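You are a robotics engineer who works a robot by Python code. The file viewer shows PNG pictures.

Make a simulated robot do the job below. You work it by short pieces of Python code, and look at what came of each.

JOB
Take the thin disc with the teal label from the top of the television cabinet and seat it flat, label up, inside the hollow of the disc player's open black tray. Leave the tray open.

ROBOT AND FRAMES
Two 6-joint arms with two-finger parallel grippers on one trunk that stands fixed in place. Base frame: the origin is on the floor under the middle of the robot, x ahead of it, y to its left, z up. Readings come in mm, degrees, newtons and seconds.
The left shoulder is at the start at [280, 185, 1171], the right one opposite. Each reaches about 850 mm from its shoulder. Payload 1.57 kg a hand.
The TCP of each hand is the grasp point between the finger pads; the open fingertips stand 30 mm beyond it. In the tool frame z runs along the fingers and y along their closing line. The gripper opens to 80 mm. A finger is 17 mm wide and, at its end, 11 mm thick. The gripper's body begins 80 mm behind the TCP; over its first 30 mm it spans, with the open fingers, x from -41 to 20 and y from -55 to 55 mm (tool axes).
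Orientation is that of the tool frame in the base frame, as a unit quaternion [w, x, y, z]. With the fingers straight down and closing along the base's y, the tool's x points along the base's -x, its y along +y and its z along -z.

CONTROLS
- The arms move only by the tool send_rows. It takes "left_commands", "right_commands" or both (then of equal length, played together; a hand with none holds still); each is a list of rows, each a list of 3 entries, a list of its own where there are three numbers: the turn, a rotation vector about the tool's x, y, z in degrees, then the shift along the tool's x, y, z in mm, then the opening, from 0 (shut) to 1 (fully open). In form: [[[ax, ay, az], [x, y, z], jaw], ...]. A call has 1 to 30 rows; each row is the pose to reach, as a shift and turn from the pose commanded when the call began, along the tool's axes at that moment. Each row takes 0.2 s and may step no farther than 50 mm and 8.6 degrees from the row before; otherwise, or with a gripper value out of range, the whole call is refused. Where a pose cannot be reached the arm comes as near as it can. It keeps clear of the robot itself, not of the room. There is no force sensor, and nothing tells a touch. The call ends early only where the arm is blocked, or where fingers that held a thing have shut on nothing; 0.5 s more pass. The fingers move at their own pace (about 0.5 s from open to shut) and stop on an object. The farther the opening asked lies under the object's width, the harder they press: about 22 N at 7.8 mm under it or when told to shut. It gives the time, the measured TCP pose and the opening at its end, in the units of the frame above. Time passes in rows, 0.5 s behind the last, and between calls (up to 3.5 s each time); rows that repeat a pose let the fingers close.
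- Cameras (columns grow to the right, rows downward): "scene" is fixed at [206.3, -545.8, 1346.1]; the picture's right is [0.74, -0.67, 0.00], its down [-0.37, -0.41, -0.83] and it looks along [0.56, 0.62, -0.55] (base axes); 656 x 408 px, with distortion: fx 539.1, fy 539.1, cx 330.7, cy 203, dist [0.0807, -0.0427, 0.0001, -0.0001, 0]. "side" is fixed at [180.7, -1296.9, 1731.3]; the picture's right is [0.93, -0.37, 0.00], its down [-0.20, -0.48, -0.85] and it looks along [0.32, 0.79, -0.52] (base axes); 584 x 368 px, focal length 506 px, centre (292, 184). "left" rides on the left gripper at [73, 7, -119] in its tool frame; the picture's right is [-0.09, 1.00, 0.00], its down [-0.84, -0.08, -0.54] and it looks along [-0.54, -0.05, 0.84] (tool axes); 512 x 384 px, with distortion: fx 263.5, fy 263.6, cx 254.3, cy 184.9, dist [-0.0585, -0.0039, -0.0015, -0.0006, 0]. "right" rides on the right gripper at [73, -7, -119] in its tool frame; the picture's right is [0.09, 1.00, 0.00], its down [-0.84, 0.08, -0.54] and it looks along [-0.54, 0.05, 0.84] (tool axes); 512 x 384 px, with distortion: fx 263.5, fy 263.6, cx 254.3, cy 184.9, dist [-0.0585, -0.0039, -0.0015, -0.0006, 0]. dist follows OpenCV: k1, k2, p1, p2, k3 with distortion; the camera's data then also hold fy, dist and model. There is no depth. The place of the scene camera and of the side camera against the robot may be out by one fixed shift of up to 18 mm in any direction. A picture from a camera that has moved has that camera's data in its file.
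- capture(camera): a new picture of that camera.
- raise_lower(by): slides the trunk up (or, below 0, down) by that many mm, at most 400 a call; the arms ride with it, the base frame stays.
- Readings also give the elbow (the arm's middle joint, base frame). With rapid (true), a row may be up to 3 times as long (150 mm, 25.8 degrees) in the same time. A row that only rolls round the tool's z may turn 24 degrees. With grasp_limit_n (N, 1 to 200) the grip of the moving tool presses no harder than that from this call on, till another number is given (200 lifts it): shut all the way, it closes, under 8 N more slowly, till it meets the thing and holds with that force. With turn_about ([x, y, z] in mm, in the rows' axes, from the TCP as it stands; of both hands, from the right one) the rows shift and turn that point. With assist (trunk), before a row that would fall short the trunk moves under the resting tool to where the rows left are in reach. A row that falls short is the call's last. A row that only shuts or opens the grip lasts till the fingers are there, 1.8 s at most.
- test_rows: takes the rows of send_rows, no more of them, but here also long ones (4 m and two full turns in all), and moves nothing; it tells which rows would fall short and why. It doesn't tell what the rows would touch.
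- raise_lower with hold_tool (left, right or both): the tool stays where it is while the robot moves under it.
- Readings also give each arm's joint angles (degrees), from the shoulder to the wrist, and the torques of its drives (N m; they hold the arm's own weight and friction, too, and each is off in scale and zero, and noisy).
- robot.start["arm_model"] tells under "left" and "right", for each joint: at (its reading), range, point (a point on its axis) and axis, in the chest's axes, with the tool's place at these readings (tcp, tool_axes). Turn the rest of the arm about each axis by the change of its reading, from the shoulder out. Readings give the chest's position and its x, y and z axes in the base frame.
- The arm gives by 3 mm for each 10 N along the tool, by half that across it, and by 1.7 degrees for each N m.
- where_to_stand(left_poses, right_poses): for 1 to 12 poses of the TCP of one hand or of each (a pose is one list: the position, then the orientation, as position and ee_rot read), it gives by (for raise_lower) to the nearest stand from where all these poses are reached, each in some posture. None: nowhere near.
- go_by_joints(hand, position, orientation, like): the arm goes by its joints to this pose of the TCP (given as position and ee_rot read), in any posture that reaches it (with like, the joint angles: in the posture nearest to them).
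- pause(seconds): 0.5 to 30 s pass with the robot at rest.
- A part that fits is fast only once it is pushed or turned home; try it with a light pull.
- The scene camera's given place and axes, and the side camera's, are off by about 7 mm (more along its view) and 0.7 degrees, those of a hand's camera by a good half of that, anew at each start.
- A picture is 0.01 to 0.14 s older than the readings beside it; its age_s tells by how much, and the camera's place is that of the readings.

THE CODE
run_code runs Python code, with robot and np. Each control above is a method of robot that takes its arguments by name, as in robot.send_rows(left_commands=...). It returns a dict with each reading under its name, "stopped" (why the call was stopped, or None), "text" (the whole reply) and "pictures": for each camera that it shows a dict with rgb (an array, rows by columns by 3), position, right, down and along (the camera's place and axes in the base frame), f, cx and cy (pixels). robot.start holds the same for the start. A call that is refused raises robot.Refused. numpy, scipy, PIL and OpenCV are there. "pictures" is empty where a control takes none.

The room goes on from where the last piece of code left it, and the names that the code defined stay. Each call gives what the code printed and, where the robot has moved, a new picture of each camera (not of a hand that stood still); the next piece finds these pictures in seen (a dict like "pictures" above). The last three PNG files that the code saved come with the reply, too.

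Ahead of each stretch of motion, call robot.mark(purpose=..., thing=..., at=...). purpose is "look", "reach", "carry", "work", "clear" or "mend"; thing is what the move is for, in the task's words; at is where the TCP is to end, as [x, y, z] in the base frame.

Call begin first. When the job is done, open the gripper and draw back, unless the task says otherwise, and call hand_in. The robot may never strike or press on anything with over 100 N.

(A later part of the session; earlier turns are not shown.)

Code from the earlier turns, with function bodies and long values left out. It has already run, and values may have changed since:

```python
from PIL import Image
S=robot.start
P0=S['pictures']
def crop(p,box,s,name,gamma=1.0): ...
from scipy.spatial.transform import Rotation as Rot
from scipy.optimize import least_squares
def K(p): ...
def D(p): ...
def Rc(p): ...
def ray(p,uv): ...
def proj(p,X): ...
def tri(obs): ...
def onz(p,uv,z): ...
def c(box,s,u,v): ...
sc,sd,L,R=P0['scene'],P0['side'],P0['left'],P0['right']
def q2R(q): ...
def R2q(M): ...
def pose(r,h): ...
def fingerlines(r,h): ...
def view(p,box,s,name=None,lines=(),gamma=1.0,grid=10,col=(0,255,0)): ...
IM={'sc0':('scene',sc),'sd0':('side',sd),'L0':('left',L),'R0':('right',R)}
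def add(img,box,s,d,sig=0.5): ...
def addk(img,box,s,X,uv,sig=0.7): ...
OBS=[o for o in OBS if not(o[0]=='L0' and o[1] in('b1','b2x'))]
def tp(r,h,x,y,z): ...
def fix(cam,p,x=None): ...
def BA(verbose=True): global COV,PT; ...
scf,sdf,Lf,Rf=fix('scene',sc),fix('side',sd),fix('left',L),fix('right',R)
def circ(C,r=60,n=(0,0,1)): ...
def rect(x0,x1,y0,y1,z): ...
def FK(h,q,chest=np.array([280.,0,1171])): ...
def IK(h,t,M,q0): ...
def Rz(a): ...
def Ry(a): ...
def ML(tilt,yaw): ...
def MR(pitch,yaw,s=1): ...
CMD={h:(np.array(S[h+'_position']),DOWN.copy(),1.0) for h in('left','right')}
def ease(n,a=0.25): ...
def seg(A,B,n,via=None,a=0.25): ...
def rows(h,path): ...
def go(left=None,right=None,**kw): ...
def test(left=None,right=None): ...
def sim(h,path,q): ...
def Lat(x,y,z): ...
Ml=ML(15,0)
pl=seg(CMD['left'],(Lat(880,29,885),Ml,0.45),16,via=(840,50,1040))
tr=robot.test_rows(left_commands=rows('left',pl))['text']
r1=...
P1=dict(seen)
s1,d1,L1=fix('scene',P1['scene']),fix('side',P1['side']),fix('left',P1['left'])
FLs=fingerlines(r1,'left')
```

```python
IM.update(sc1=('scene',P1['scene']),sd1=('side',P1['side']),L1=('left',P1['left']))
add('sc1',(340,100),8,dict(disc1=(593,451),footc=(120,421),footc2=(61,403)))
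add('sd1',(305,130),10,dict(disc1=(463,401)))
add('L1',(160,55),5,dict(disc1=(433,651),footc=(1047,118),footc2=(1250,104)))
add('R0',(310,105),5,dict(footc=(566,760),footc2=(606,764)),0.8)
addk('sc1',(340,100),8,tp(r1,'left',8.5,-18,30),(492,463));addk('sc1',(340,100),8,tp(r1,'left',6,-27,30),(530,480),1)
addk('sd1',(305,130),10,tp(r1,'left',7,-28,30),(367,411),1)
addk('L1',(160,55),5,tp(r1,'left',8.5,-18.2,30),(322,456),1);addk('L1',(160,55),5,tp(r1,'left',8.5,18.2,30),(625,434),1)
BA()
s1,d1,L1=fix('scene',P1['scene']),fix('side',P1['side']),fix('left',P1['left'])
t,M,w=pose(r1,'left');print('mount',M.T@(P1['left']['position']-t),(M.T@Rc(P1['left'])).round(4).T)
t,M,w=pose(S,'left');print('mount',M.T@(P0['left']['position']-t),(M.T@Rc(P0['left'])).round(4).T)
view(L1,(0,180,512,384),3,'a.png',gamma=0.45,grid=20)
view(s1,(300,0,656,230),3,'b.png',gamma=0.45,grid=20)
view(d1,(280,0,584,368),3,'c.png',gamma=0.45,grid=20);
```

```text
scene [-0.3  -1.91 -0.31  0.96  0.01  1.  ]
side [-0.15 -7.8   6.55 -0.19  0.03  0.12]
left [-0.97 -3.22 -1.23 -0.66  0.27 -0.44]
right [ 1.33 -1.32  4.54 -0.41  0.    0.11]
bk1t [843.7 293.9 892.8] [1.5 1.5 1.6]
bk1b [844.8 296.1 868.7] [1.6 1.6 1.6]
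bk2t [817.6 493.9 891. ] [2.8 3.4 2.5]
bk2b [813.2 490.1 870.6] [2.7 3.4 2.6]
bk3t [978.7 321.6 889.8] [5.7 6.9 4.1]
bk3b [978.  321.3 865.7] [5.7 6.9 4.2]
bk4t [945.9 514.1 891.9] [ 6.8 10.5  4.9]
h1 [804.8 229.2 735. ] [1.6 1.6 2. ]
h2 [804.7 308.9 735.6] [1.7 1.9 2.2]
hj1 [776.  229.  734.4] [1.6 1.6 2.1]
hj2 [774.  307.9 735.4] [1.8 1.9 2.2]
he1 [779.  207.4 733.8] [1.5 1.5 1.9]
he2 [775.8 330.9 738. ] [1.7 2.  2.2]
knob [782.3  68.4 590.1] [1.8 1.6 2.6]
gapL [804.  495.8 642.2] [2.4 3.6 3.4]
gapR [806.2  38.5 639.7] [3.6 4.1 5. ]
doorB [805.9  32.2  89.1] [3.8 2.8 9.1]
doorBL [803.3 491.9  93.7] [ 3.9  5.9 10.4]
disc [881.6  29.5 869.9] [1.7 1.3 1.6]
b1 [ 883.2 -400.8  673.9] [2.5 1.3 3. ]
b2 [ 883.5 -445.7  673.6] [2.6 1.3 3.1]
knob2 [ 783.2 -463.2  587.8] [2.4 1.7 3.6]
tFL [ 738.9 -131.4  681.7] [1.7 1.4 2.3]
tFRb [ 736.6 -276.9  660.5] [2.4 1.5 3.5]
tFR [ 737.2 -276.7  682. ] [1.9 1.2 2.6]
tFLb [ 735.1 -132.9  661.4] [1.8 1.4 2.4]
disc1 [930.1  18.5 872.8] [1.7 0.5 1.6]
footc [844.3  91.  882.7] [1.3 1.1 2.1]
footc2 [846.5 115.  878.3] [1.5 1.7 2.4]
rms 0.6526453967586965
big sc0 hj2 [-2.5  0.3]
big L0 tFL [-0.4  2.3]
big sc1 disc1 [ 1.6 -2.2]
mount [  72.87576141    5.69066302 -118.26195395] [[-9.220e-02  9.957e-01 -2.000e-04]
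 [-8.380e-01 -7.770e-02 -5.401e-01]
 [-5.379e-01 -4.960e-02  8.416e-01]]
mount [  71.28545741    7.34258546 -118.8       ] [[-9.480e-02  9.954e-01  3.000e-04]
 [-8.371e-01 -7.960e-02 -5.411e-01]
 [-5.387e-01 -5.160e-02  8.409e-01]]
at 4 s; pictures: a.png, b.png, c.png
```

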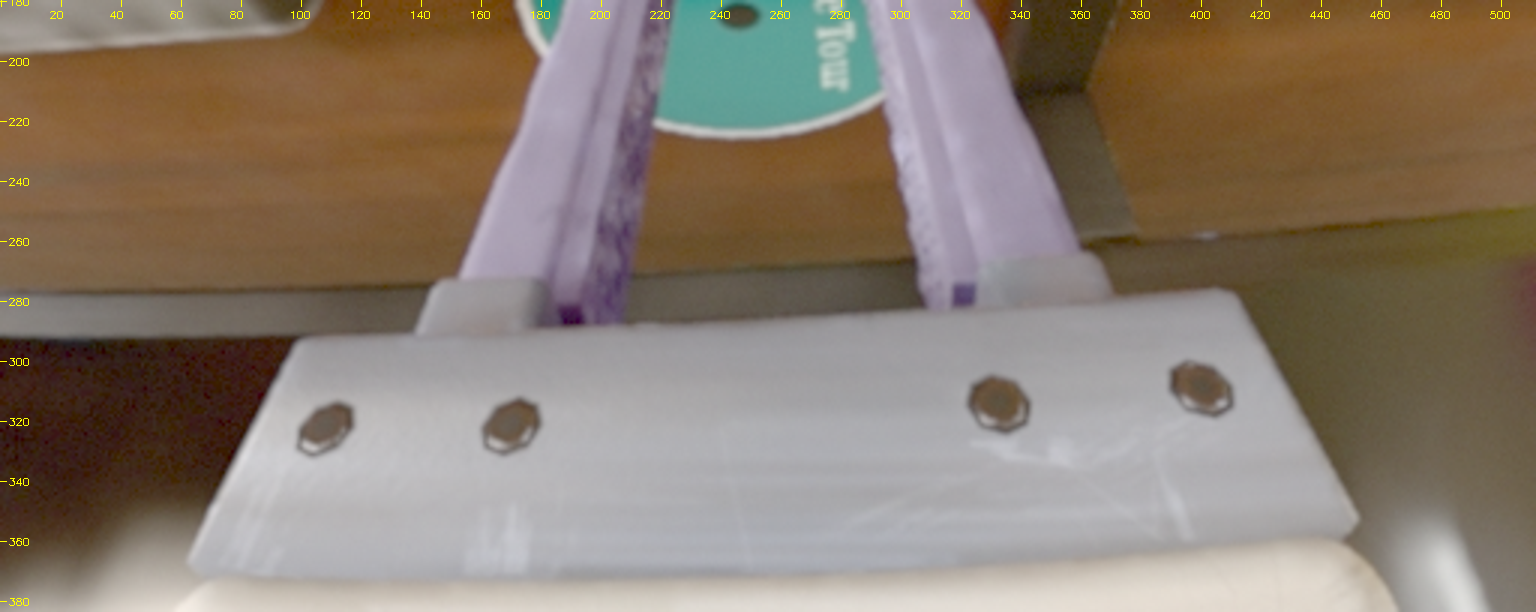

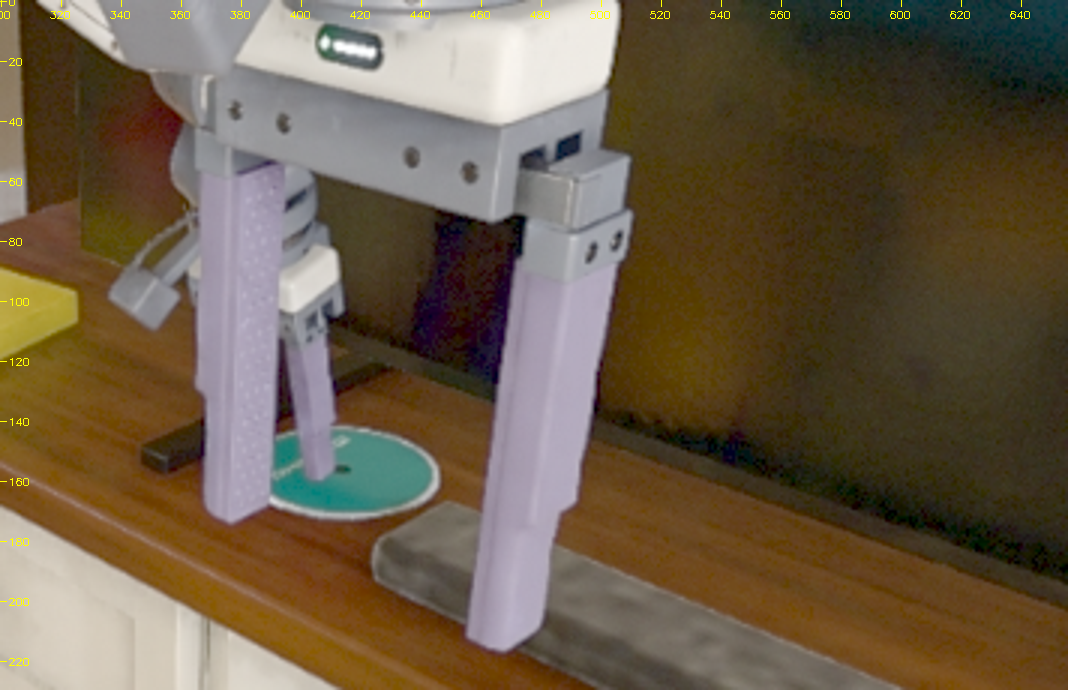

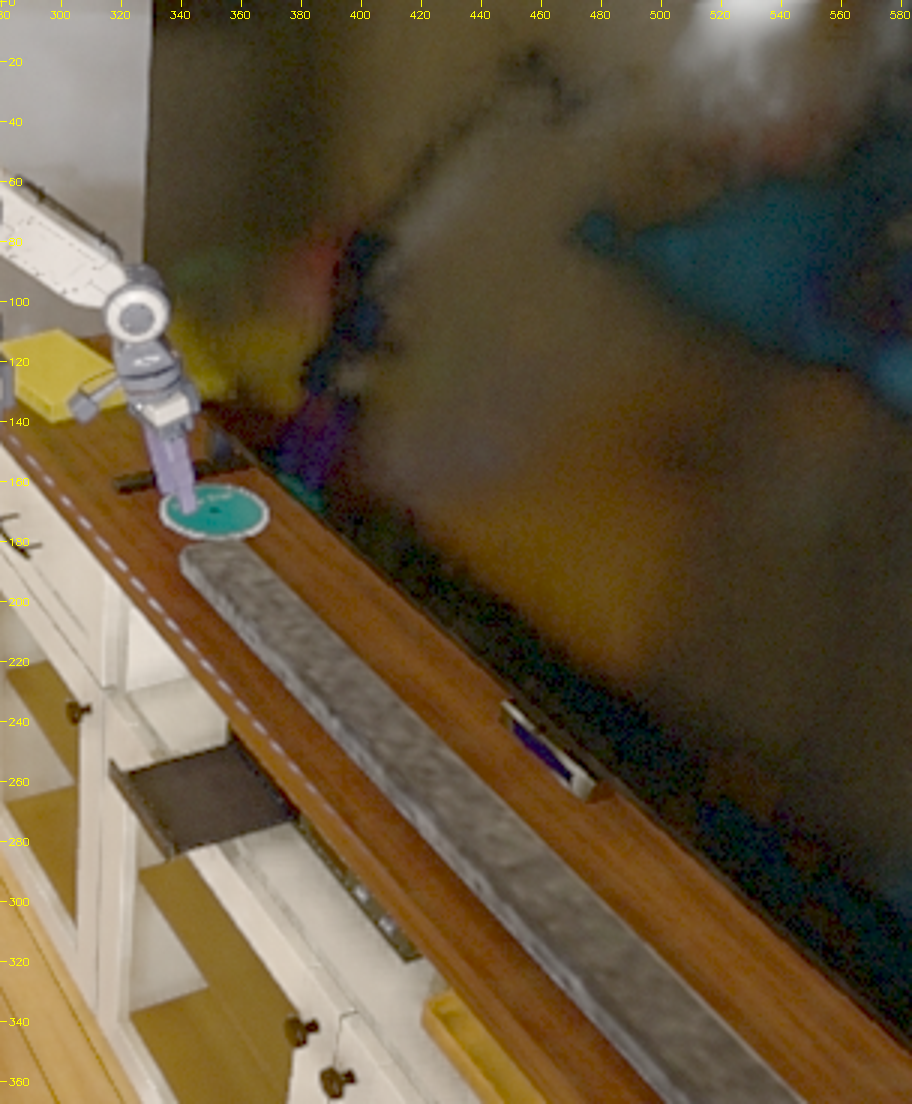

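```python
from scipy.ndimage import map_coordinates
def handcam(p,r,h='left'):
    s=1 if h=='left' else -1
    Mm=np.array([[-0.093*s,0.9956,0],[-0.8375,-0.0783*s,-0.5408],[-0.5384,-0.0503*s,0.8412]]).T
    Mm=Rot.from_matrix(Mm).as_matrix()
    t,M,w=pose(r,h);q=dict(p);q['position']=t+M@np.array([73,7*s,-119.]);q['right'],q['down'],q['along']=(M@Mm).T;return q
IM['L0']=('left',handcam(L,S));IM['R0']=('right',handcam(R,S,'right'));IM['L1']=('left',handcam(P1['left'],r1))
BA(False)
for k in('disc','disc1','footc','tFL','tFR','bk1b'):print(k,PT[k].round(1))
def cam(k): return fix(*IM[k])
L1=cam('L1');s1=cam('sc1');d1=cam('sd1')
def edges(p,X,img,sign,rng=5,minc=8,closed=True):
    uv=proj(p,X);tg=np.gradient(uv,axis=0);n=np.c_[tg[:,1],-tg[:,0]];n/=np.linalg.norm(n,axis=1)[:,None]
    if closed and ((uv-uv.mean(0))*n).sum()<0:n=-n
    ts=np.arange(-rng,rng+.01,.1);out=[]
    for a,b in zip(uv,n):
        P=a+ts[:,None]*b;v=map_coordinates(img,[P[:,1],P[:,0]],order=3);g=np.gradient(v,.1)*sign;i=g.argmax()
        if g[i]>minc and 2<i<len(ts)-3: out.append(P[i])
    return np.array(out)
red=L1['rgb'][...,0].astype(float);grn=L1['rgb'][...,1].astype(float)
eo=edges(L1,circ(PT['disc1'],60),grn,-1,6,20);ei=edges(L1,circ(PT['disc1'],56),red,1,5,25)
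msk=lambda e:e[~((e[:,1]>195)&(e[:,0]<220))&~((e[:,1]>137)&(e[:,0]>285)&(e[:,1]<214))]
eo,ei=msk(eo),msk(ei)
for z in(864,866,868,870,872):
    o=[]
    for e in(ei,eo[eo[:,1]>160],eo):
        X=np.array([onz(L1,u,z)[:2] for u in e]);s=least_squares(lambda x:np.linalg.norm(X-x[:2],axis=1)-x[2],[930,18,58],loss='soft_l1',f_scale=.3);o.append((s.x.round(1).tolist(),s.fun.std().round(2)))
    print(z,o,onz(L1,c((160,55),5,433,651),z).round(1))
# TV lower edge: line along y
def lineY(obs):
    A=[];b=[]
    for p,uv in obs:
        o,d=ray(p,uv);n=np.array([d[2],-d[0]]);n/=np.linalg.norm(n);A.append(n);b.append(n@o[[0,2]])
    return np.linalg.lstsq(np.array(A),np.array(b),rcond=None)[0].round(1)
print('TV edge',lineY([(L1,c((0,180),3,780,263)),(s1,c((300,0),3,440,388)),(d1,c((280,0),3,330,530))]))
```

```text
scene [-0.39 -1.7  -0.44  0.98  0.03  0.96]
side [-0.35 -7.82  5.1  -0.19  0.05  0.07]
left [-1.26 -2.84 -0.47 -0.8   0.3  -0.38]
right [ 2.56 -3.04  3.26 -0.56  0.09  0.08]
rms 0.6457446806522313
big sc0 hj2 [-2.5  0.3]
big L0 tFL [-0.4  2.3]
big sc1 disc1 [ 1.7 -3. ]
disc [881.8  29.6 870.1]
disc1 [931.5  19.4 873.2]
footc [846.3  92.8 881.4]
tFL [ 739.5 -131.2  681.5]
tFR [ 738.  -276.5  681.6]
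bk1b [845.  296.3 868.8]
864 [([942.5, 18.6, 58.0], np.float64(0.16)), ([943.5, 18.3, 61.7], np.float64(0.17)), ([942.4, 19.2, 62.6], np.float64(0.43))] [942.6  18.2 864. ]
866 [([940.2, 18.8, 57.2], np.float64(0.15)), ([941.3, 18.5, 60.8], np.float64(0.16)), ([940.2, 19.4, 61.8], np.float64(0.43))] [940.4  18.4 866. ]
868 [([938.0, 19.0, 56.4], np.float64(0.15)), ([939.0, 18.7, 60.0], np.float64(0.16)), ([938.0, 19.6, 60.9], np.float64(0.42))] [938.2  18.7 868. ]
870 [([935.8, 19.2, 55.6], np.float64(0.15)), ([936.8, 19.0, 59.2], np.float64(0.16)), ([935.7, 19.8, 60.1], np.float64(0.41))] [935.9  18.9 870. ]
872 [([933.5, 19.5, 54.9], np.float64(0.15)), ([934.5, 19.2, 58.3], np.float64(0.16)), ([933.5, 20.0, 59.2], np.float64(0.41))] [933.7  19.1 872. ]
TV edge [980.5 920.2]
at 4 s; pictures: none, as the robot has not moved
```

```python
Ml=ML(22,0)
B=(Lat(932,19,866),Ml,0.45)
pl=seg(CMD['left'],(Lat(932,19,873),Ml,0.45),5,via=Lat(930,19,887))+[(Lat(932,19,z),Ml,.45) for z in(870,868,866)]
robot.mark(purpose='reach',thing='disc with the teal label',at=B[0].round(1).tolist())
r2=go(left=pl)
```

```text
t 5.4 stopped None chest [279.9, -0.3, 1170.8]
left [929.5  18.1 901.7] err [ 0.9 -0.9  4.7] [ 0.09 -0.04  0.13] w 36.9 tq [0.44, -17.11, -0.01, -3.94, 0.01, -0.13, -0.02]
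at 5 s; pictures: scene, left, side
```

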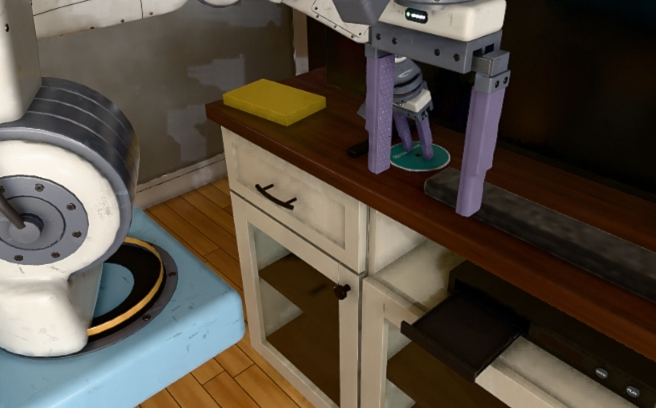

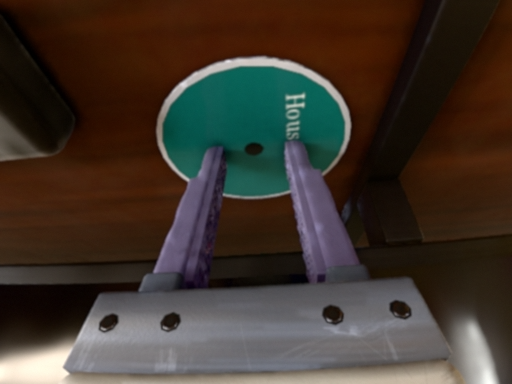

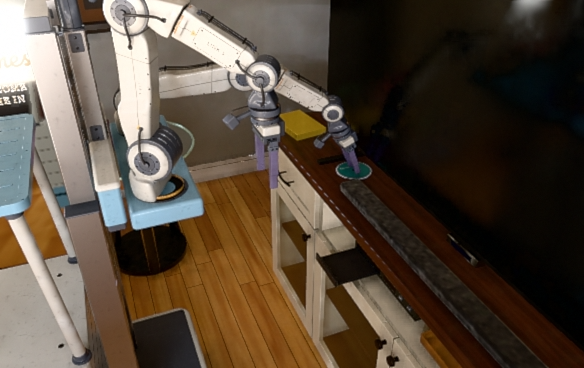

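```python
P2=dict(seen)
IM.update(sc2=('scene',P2['scene']),sd2=('side',P2['side']),L2=('left',handcam(P2['left'],r2)))
print(FK('left',r2['left_joint angles'])[0],FK('left',r1['left_joint angles'])[0],[P1[k]['age_s'] for k in P1],list(P1))
FLs=fingerlines(r2,'left')
a=view(cam('sc2'),(370,110,470,185),9,None,FLs,0.7);b=view(cam('sc2'),(370,110,470,185),9,None,[],0.7)
Image.fromarray(np.vstack([a,b])).save('a.png')
view(cam('sd2'),(320,135,395,195),12,'b.png',FLs,0.7)
view(cam('L2'),(140,40,380,220),5,'c.png',FLs,0.7);
```

```text
[928.77193817  18.68772659 900.30840528] [879.97662781  27.97886825 917.47942535] [0.062, 0.027, 0.023, 0.058] ['scene', 'right', 'left', 'side']
at 5 s; pictures: a.png, b.png, c.png
```

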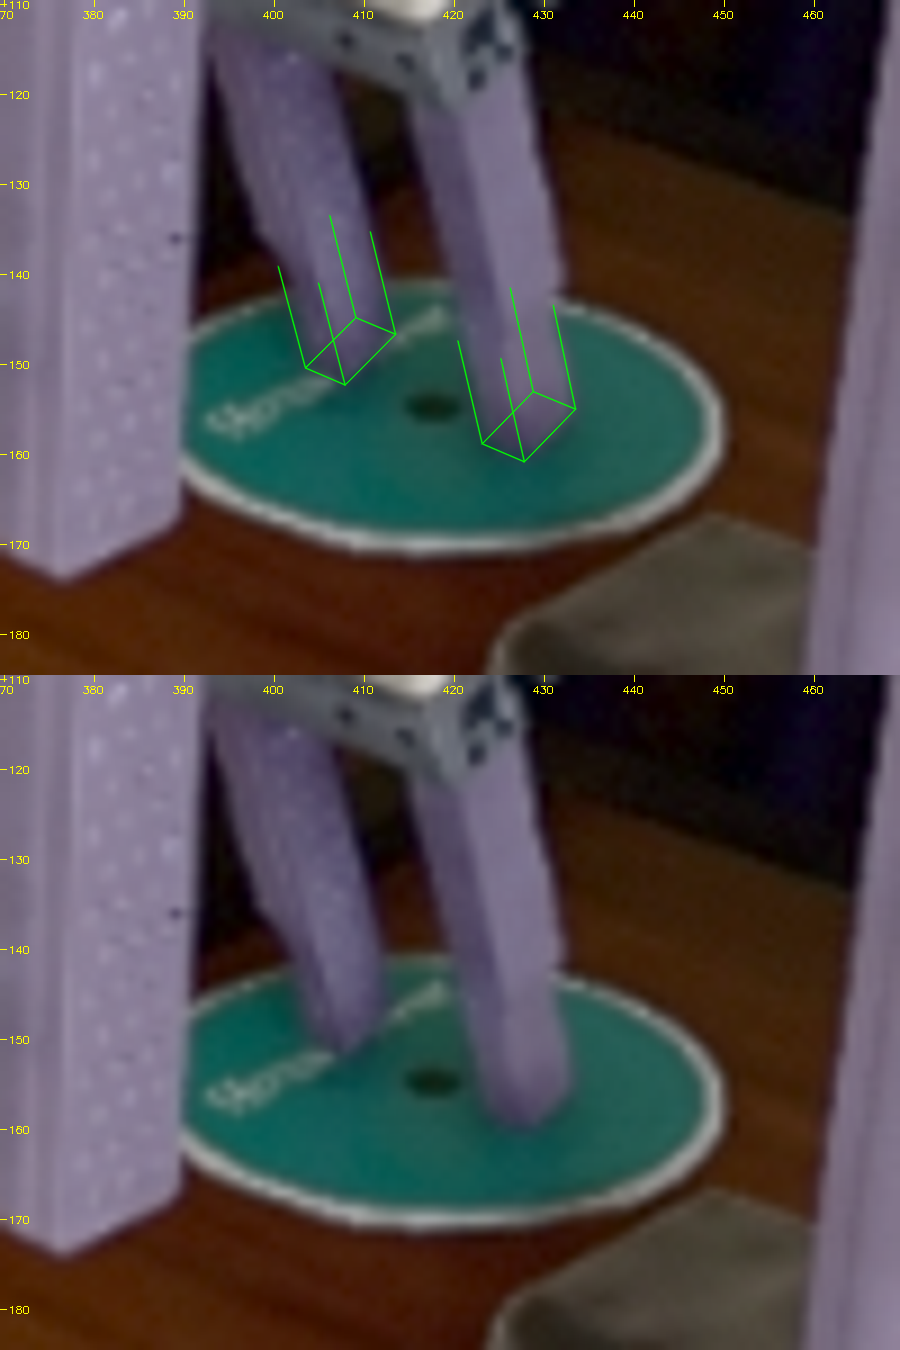

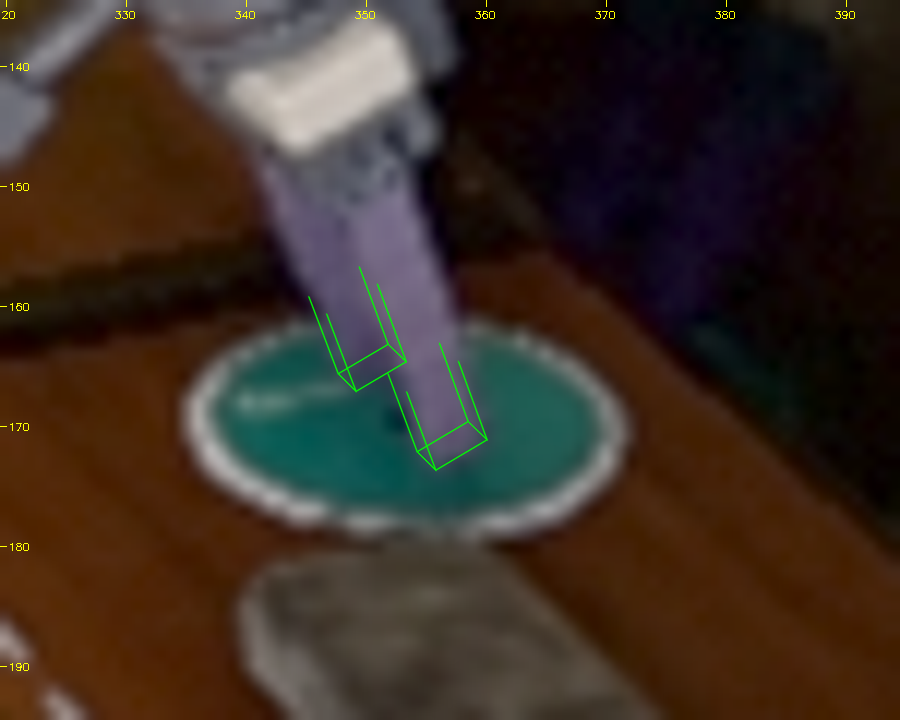

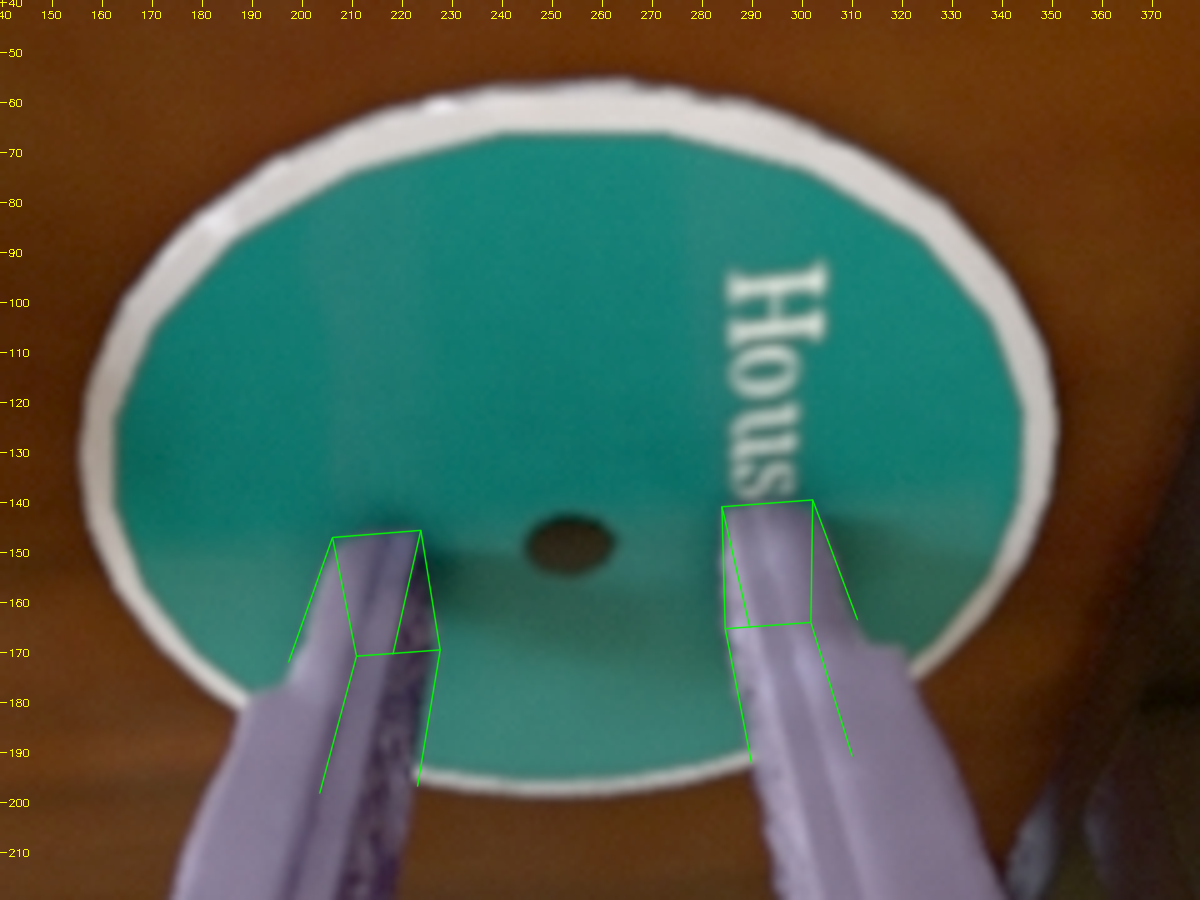

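```python
def pose(r,h):
    t,M,w=np.array(r[h+'_position'],float),q2R(r[h+'_ee_rot']),r[h+'_gripper_width']
    t2,M2,_=FK(h,r[h+'_joint angles'],np.array([280.,0,r['chest position'][2]]))
    return (t+t2)/2,Rot.from_matrix([M,M2]).mean().as_matrix(),w
IM['L0']=('left',handcam(L,S));IM['R0']=('right',handcam(R,S,'right'));IM['L1']=('left',handcam(P1['left'],r1));IM['L2']=('left',handcam(P2['left'],r2))
OBS=[o for o in OBS if not(isinstance(o[1],str) and o[1]=='disc1')]
add('sc2',(370,110),9,dict(disc2=(433,408)));add('L2',(140,40),5,dict(disc2=(570,545)))
addk('sc2',(370,110),9,tp(r2,'left',8.5,18.2,30),(344,384))
BA(False)
for k in('disc','disc2','footc','tFL','tFR','bk1b'):print(k,PT[k].round(1))
print('tip',tp(r2,'left',8.5,0,30))
L2=cam('L2')
red=L2['rgb'][...,0].astype(float);grn=L2['rgb'][...,1].astype(float)
eo=edges(L2,circ(PT['disc2'],60),grn,-1,6,20);ei=edges(L2,circ(PT['disc2'],56),red,1,5,25)
msk=lambda e:e[~((e[:,1]>175)&(e[:,0]<225))&~((e[:,1]>168)&(e[:,0]>287))]
eo,ei=msk(eo),msk(ei)
for z in(868,870,872):
    o=[]
    for e in(ei,eo[eo[:,1]>120],eo):
        X=np.array([onz(L2,u,z)[:2] for u in e]);s=least_squares(lambda x:np.linalg.norm(X-x[:2],axis=1)-x[2],[930,18,58],loss='soft_l1',f_scale=.3);o.append((s.x.round(1).tolist(),s.fun.std().round(2)))
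    print(z,o)
for uv in [(0,501),(300,662),(500,770)]: print('edge sc',onz(cam('sc0'),c((350,110),7,*uv),866).round(1))
for uv in [(100,712),(700,673),(1250,637)]: print('edge L',onz(cam('L0'),c((180,85),5,*uv),866).round(1))
for uv in [(530,635),(960,654)]: print('edge R',onz(cam('R0'),c((310,105),5,*uv),866).round(1))
for uv in [(180,319),(676,893)]: print('edge sd',onz(cam('sd0'),c((260,100),6,*uv),866).round(1))
print('lower edge',lineY([(cam('sc0'),c((195,70),5,818,653)),(cam('L0'),c((180,85),5,20,664)),(cam('R0'),c((310,105),5,420,580)),(cam('sd0'),c((260,100),6,330,545))]))
```

```text
scene [ 0.25 -2.85 -0.05  0.86 -0.05  1.13]
side [ 1.1  -8.33  8.   -0.23 -0.03  0.27]
left [-0.9  -1.76 -0.92 -0.55  0.26 -0.39]
right [ 2.33 -2.12  3.25 -0.34  0.08  0.18]
rms 0.565223848793248
big sc0 hj2 [-2.5  0.3]
big L0 tFL [-0.4  2.3]
disc [880.7  29.3 869.1]
disc2 [939.1  18.2 868.5]
footc [847.1  93.8 879.4]
tFL [ 737.5 -131.3  681.4]
tFR [ 735.7 -276.5  681.7]
bk1b [844.3 296.1 867.9]
tip [932.49439809  18.47911826 869.90478835]
868 [([939.4, 18.4, 56.4], np.float64(0.13)), ([940.0, 18.4, 60.0], np.float64(0.15)), ([939.4, 18.4, 60.3], np.float64(0.36))]
870 [([937.2, 18.5, 55.4], np.float64(0.12)), ([937.8, 18.5, 58.9], np.float64(0.14)), ([937.2, 18.5, 59.2], np.float64(0.36))]
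872 [([935.0, 18.6, 54.4], np.float64(0.12)), ([935.6, 18.6, 57.9], np.float64(0.14)), ([935.1, 18.6, 58.2], np.float64(0.35))]
edge sc [781.  41. 866.]
edge sc [779.3 -61.3 866. ]
edge sc [ 778. -122.  866.]
edge L [782.2 111.6 866. ]
edge L [782.  310.1 866. ]
edge L [784.  492.7 866. ]
edge R [784.9  55.2 866. ]
edge R [784.3 271.8 866. ]
edge sd [783.4 217.9 866. ]
edge sd [ 786.3 -375.   866. ]
lower edge [785.2 833. ]
at 5 s; pictures: none, as the robot has not moved
```

```python
B=(Lat(801.5,19,867.5),Ml,0.45)
pl=seg((Lat(932,19,867),Ml,.45),B,12)
robot.mark(purpose='work',thing='disc with the teal label',at=B[0].round(1).tolist())
r3=go(left=pl)
```

```text
t 8.3 stopped None chest [280.0, -0.4, 1170.8]
left [798.40965928  19.91448087 900.37142173] err [0.3 0.9 1.9] [ 0.11 -0.16  0.16] w 36.9 tq [-0.6, -13.13, -0.1, -1.7, 0.02, 0.26, 0.02]
at 8 s; pictures: scene, left, side
```

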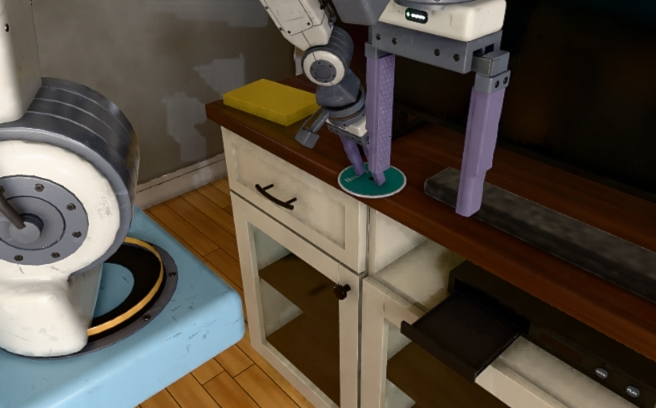

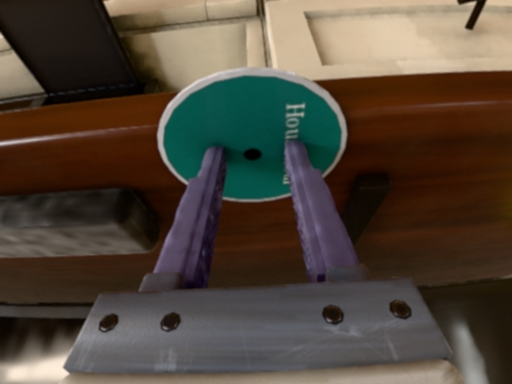

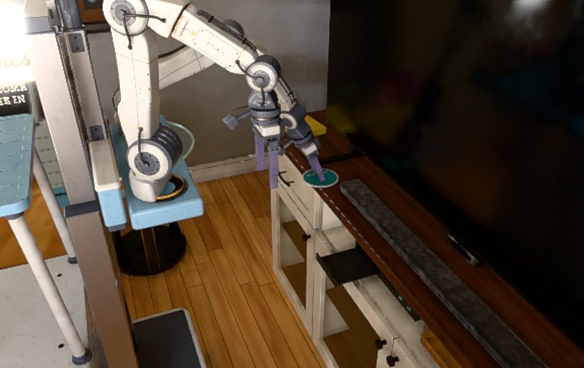

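```python
P3=dict(seen)
IM.update(sc3=('scene',P3['scene']),sd3=('side',P3['side']),L3=('left',handcam(P3['left'],r3)))
L3=cam('L3');C3=onz(L3,(251.5,154),868.7);print(C3)
FLs=fingerlines(r3,'left')
view(L3,(0,0,280,200),5,'a.png',[circ(C3)],0.5)
view(L3,(230,0,512,220),5,'b.png',[],0.6)
view(cam('sc3'),(320,140,430,215),9,'c.png',[circ(C3)],0.7);
for uv in[(20,143),(70,135),(120,129)]:print(onz(L3,uv,865.5))
```

```text
[812.83924682  17.99231263 868.7       ]
[ 787.92809343 -127.4649379   865.5       ]
[785.86703353 -90.36010122 865.5       ]
[785.12011632 -57.53607739 865.5       ]
at 8 s; pictures: a.png, b.png, c.png
```

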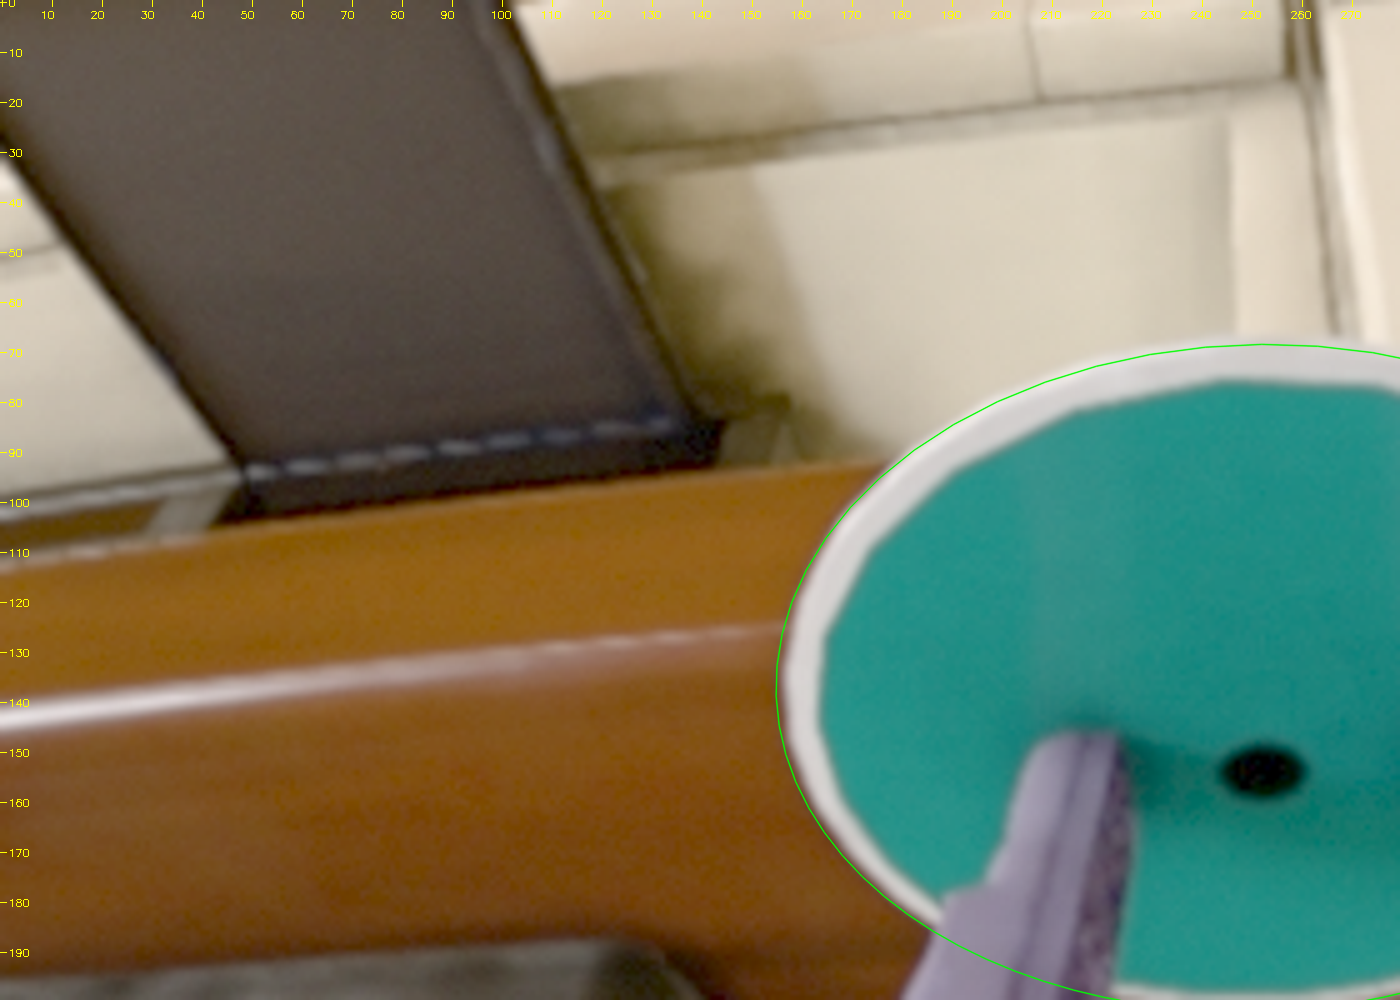

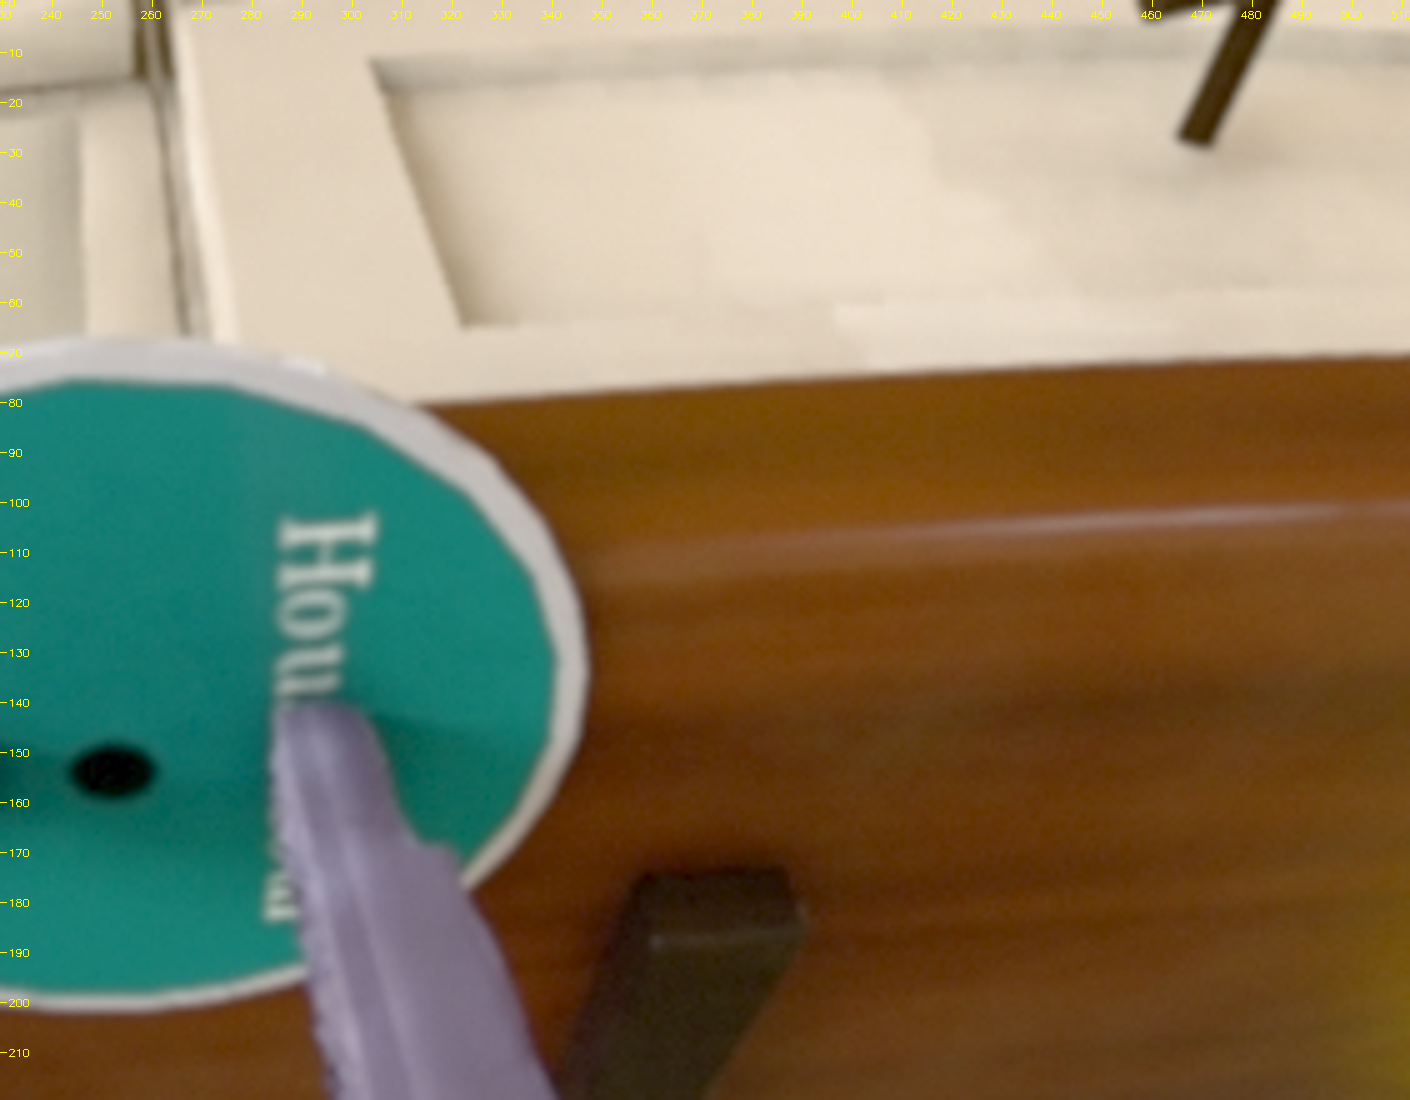

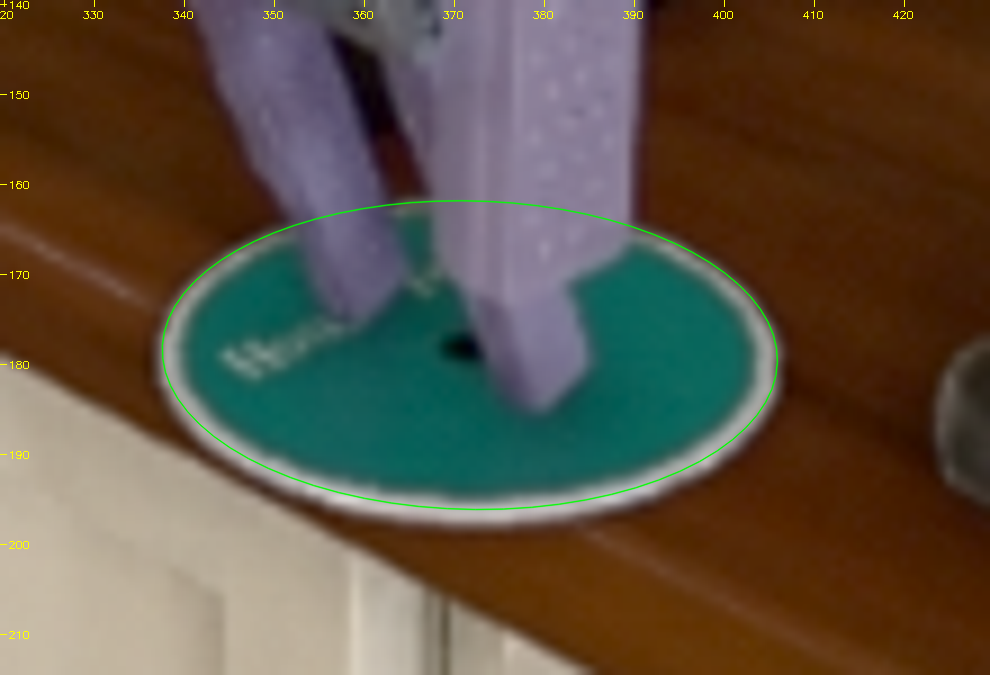

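```python
TIP=np.array([0,0,30.])
def tipseg(A,B,n,via=None,a=0.25):
    # A,B given with the fingertip centre as position
    return [(p-M@TIP,M,j) for p,M,j in seg(A,B,n,via,a)]
def astip(P): return (P[0]+P[1]@TIP,P[1],P[2])
def handpts(P):
    t,M,j=P;w=80*j;pts=[]
    for s in(1,-1):
        for z in np.arange(-80,31,5):
            for x in(-8.5,0,8.5):
                for y in(0,11 if z>0 else 15): pts.append([x,s*(w/2+y),z])
    for x in(-41,20):
        for y in(-55,0,55):
            for z in(-80,-110): pts.append([x,y,z])
    pts.append([90,7,-105])
    return t+np.array(pts)@M.T
def ddisc(X,C):
    d=X-C;return np.hypot(np.maximum(np.hypot(d[:,0],d[:,1])-60,0),d[:,2]).min()
C3=np.array([812.8,18,868.])
Mg=MR(0,12,1)
A=astip(CMD['left']);A1=(A[0]+[0,0,7],A[1],A[2])
pl=[(A1[0]-A1[1]@TIP,A1[1],A1[2])]+tipseg((A1[0]+[0,0,8],A[1],A[2]),(C3-Mg[:,2]*78,Mg,0.45),17,via=(745,10,935),a=0.2)
for P,(q,e,pp) in zip(pl,sim('left',pl,r3['left_joint angles'])): print(q.round(0),round(e,2),pp[3].round(0),pp[5].round(0),round(ddisc(handpts(P),C3),1))
print(max(np.degrees(Rot.from_matrix(a[1].T@b[1]).magnitude()) for a,b in zip(pl,pl[1:])))
test(pl)
```

```text
[-21.  52.   0.  96. -36.  13.  54.] 0.0 [ 543.   84. 1344.] [ 714.   19. 1114.] 6.5
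[-21.  51.   0.  97. -38.  14.  56.] 0.0 [ 538.   84. 1350.] [ 711.   16. 1122.] 15.0
[-23.  50.   0.  99. -50.  15.  67.] 0.0 [ 534.   78. 1353.] [ 701.    7. 1123.] 16.5
[-25.  50.   0. 101. -66.  18.  81.] 0.0 [ 526.   68. 1357.] [ 684.   -7. 1121.] 18.4
[-29.  49.   0. 104. -81.  23.  94.] 0.0 [ 518.   54. 1359.] [ 661.  -25. 1116.] 20.0
[-32.  49.   0. 106. -90.  29. 100.] 0.0 [ 511.   40. 1358.] [ 639.  -41. 1107.] 20.4
[-35.  50.   0. 108. -96.  35. 104.] 0.0 [ 505.   25. 1353.] [ 617.  -55. 1095.] 19.8
[ -38.   52.    0.  110. -100.   42.  107.] 0.0 [ 500.   11. 1345.] [ 597.  -66. 1079.] 18.3
[ -41.   54.    0.  111. -103.   48.  108.] 0.0 [ 497.   -4. 1334.] [ 577.  -74. 1060.] 17.1
[ -44.   57.    0.  112. -105.   55.  108.] 0.0 [ 494.  -19. 1319.] [ 559.  -80. 1039.] 16.3
[ -46.   61.    0.  112. -107.   61.  108.] 0.0 [ 493.  -32. 1301.] [ 542.  -83. 1016.] 16.0
[ -47.   65.    0.  112. -109.   68.  108.] 0.0 [ 492.  -44. 1279.] [527. -83. 990.] 15.5
[ -49.   69.    0.  111. -111.   74.  107.] 0.0 [ 492.  -54. 1255.] [514. -80. 964.] 15.9
[ -49.   74.    0.  110. -113.   81.  105.] 0.0 [ 492.  -62. 1229.] [503. -74. 936.] 15.8
[ -49.   79.    0.  108. -115.   87.  103.] 0.0 [ 494.  -65. 1200.] [495. -66. 907.] 17.9
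[ -49.   83.    0.  106. -117.   91.  101.] 0.0 [ 496.  -65. 1179.] [490. -58. 885.] 21.6
[ -49.   85.    0.  105. -118.   94.   99.] 0.0 [ 497.  -64. 1165.] [488. -53. 872.] 24.4
[ -49.   86.    0.  105. -119.   95.   99.] 0.0 [ 498.  -63. 1161.] [487. -51. 868.] 25.5
7.5278298241115955
every row is in reach
at 8 s; pictures: scene, side
```

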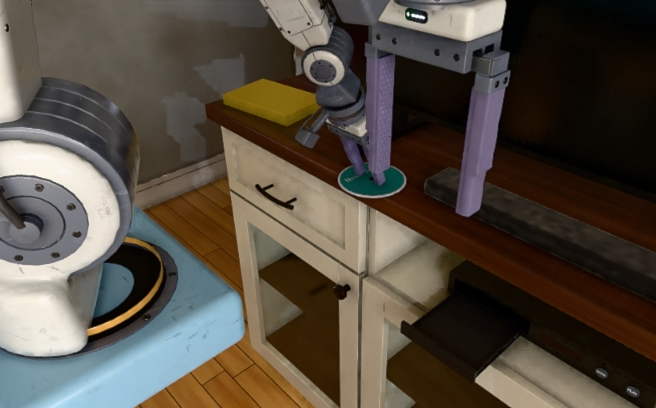

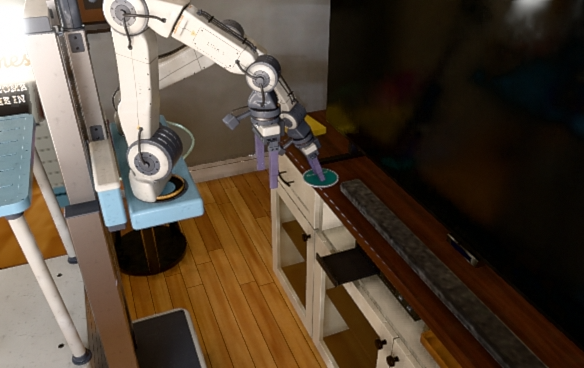

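```python
pl=[(A1[0]-A1[1]@TIP,A1[1],A1[2])]+tipseg((A1[0]+[0,0,10],A[1],A[2]),(C3-Mg[:,2]*76,Mg,0.45),17,via=(735,8,942),a=0.2)
robot.mark(purpose='reach',thing='disc with the teal label',at=(C3-Mg[:,2]*75).round(1).tolist())
r4=go(left=pl);print(r4['left_joint angles'])
```

```text
t 12.2 stopped None chest [280.1, -0.4, 1170.7]
left [709.4087858   -5.04261292 868.1930039 ] err [ 0.3 -1.   0.2] [-0.03 -0.07  0.08] w 36.9 tq [0.39, -13.86, -0.1, -0.75, 0.12, 1.22, -0.07]
[-48.5, 85.5, 0.0, 104.2, -119.1, 94.8, 98.5]
at 12 s; pictures: scene, left, side
```

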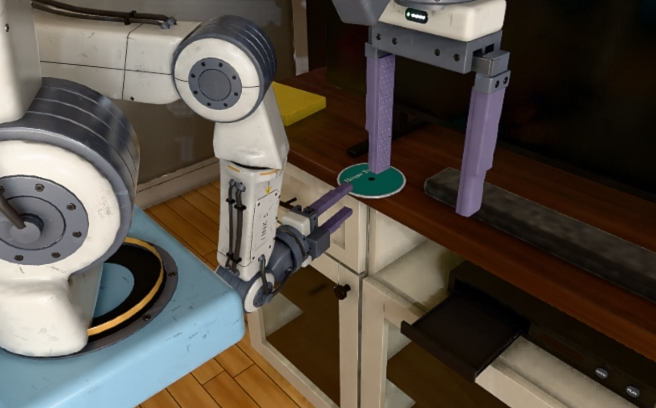

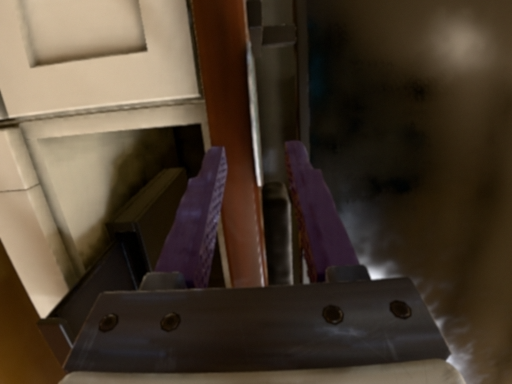

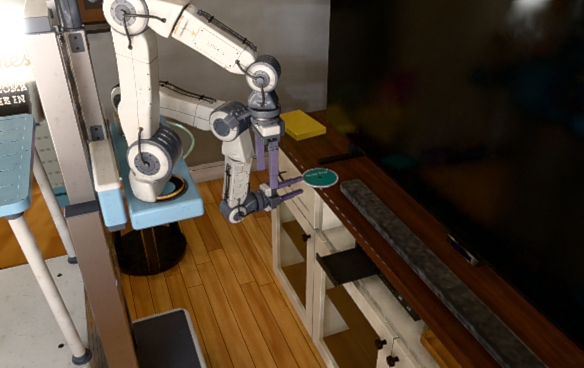

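```python
P4=dict(seen)
def reg(n,P,r): IM.update({f'sc{n}':('scene',P['scene']),f'sd{n}':('side',P['side']),f'L{n}':('left',handcam(P['left'],r))})
reg(4,P4,r4)
L4=cam('L4');FLs=fingerlines(r4,'left')
a=view(L4,(200,30,310,200),6,None,[circ(C3+[0,0,.7])]+FLs,0.7);b=view(L4,(200,30,310,200),6,None,[],0.7)
Image.fromarray(np.hstack([a,b])).save('a.png')
view(cam('sc4'),(305,150,425,235),9,'b.png',[circ(C3+[0,0,.7])]+FLs,0.7)
view(L4,(0,0,220,384),4,'c.png',[],0.5);
```

```text
at 12 s; pictures: a.png, b.png, c.png
```

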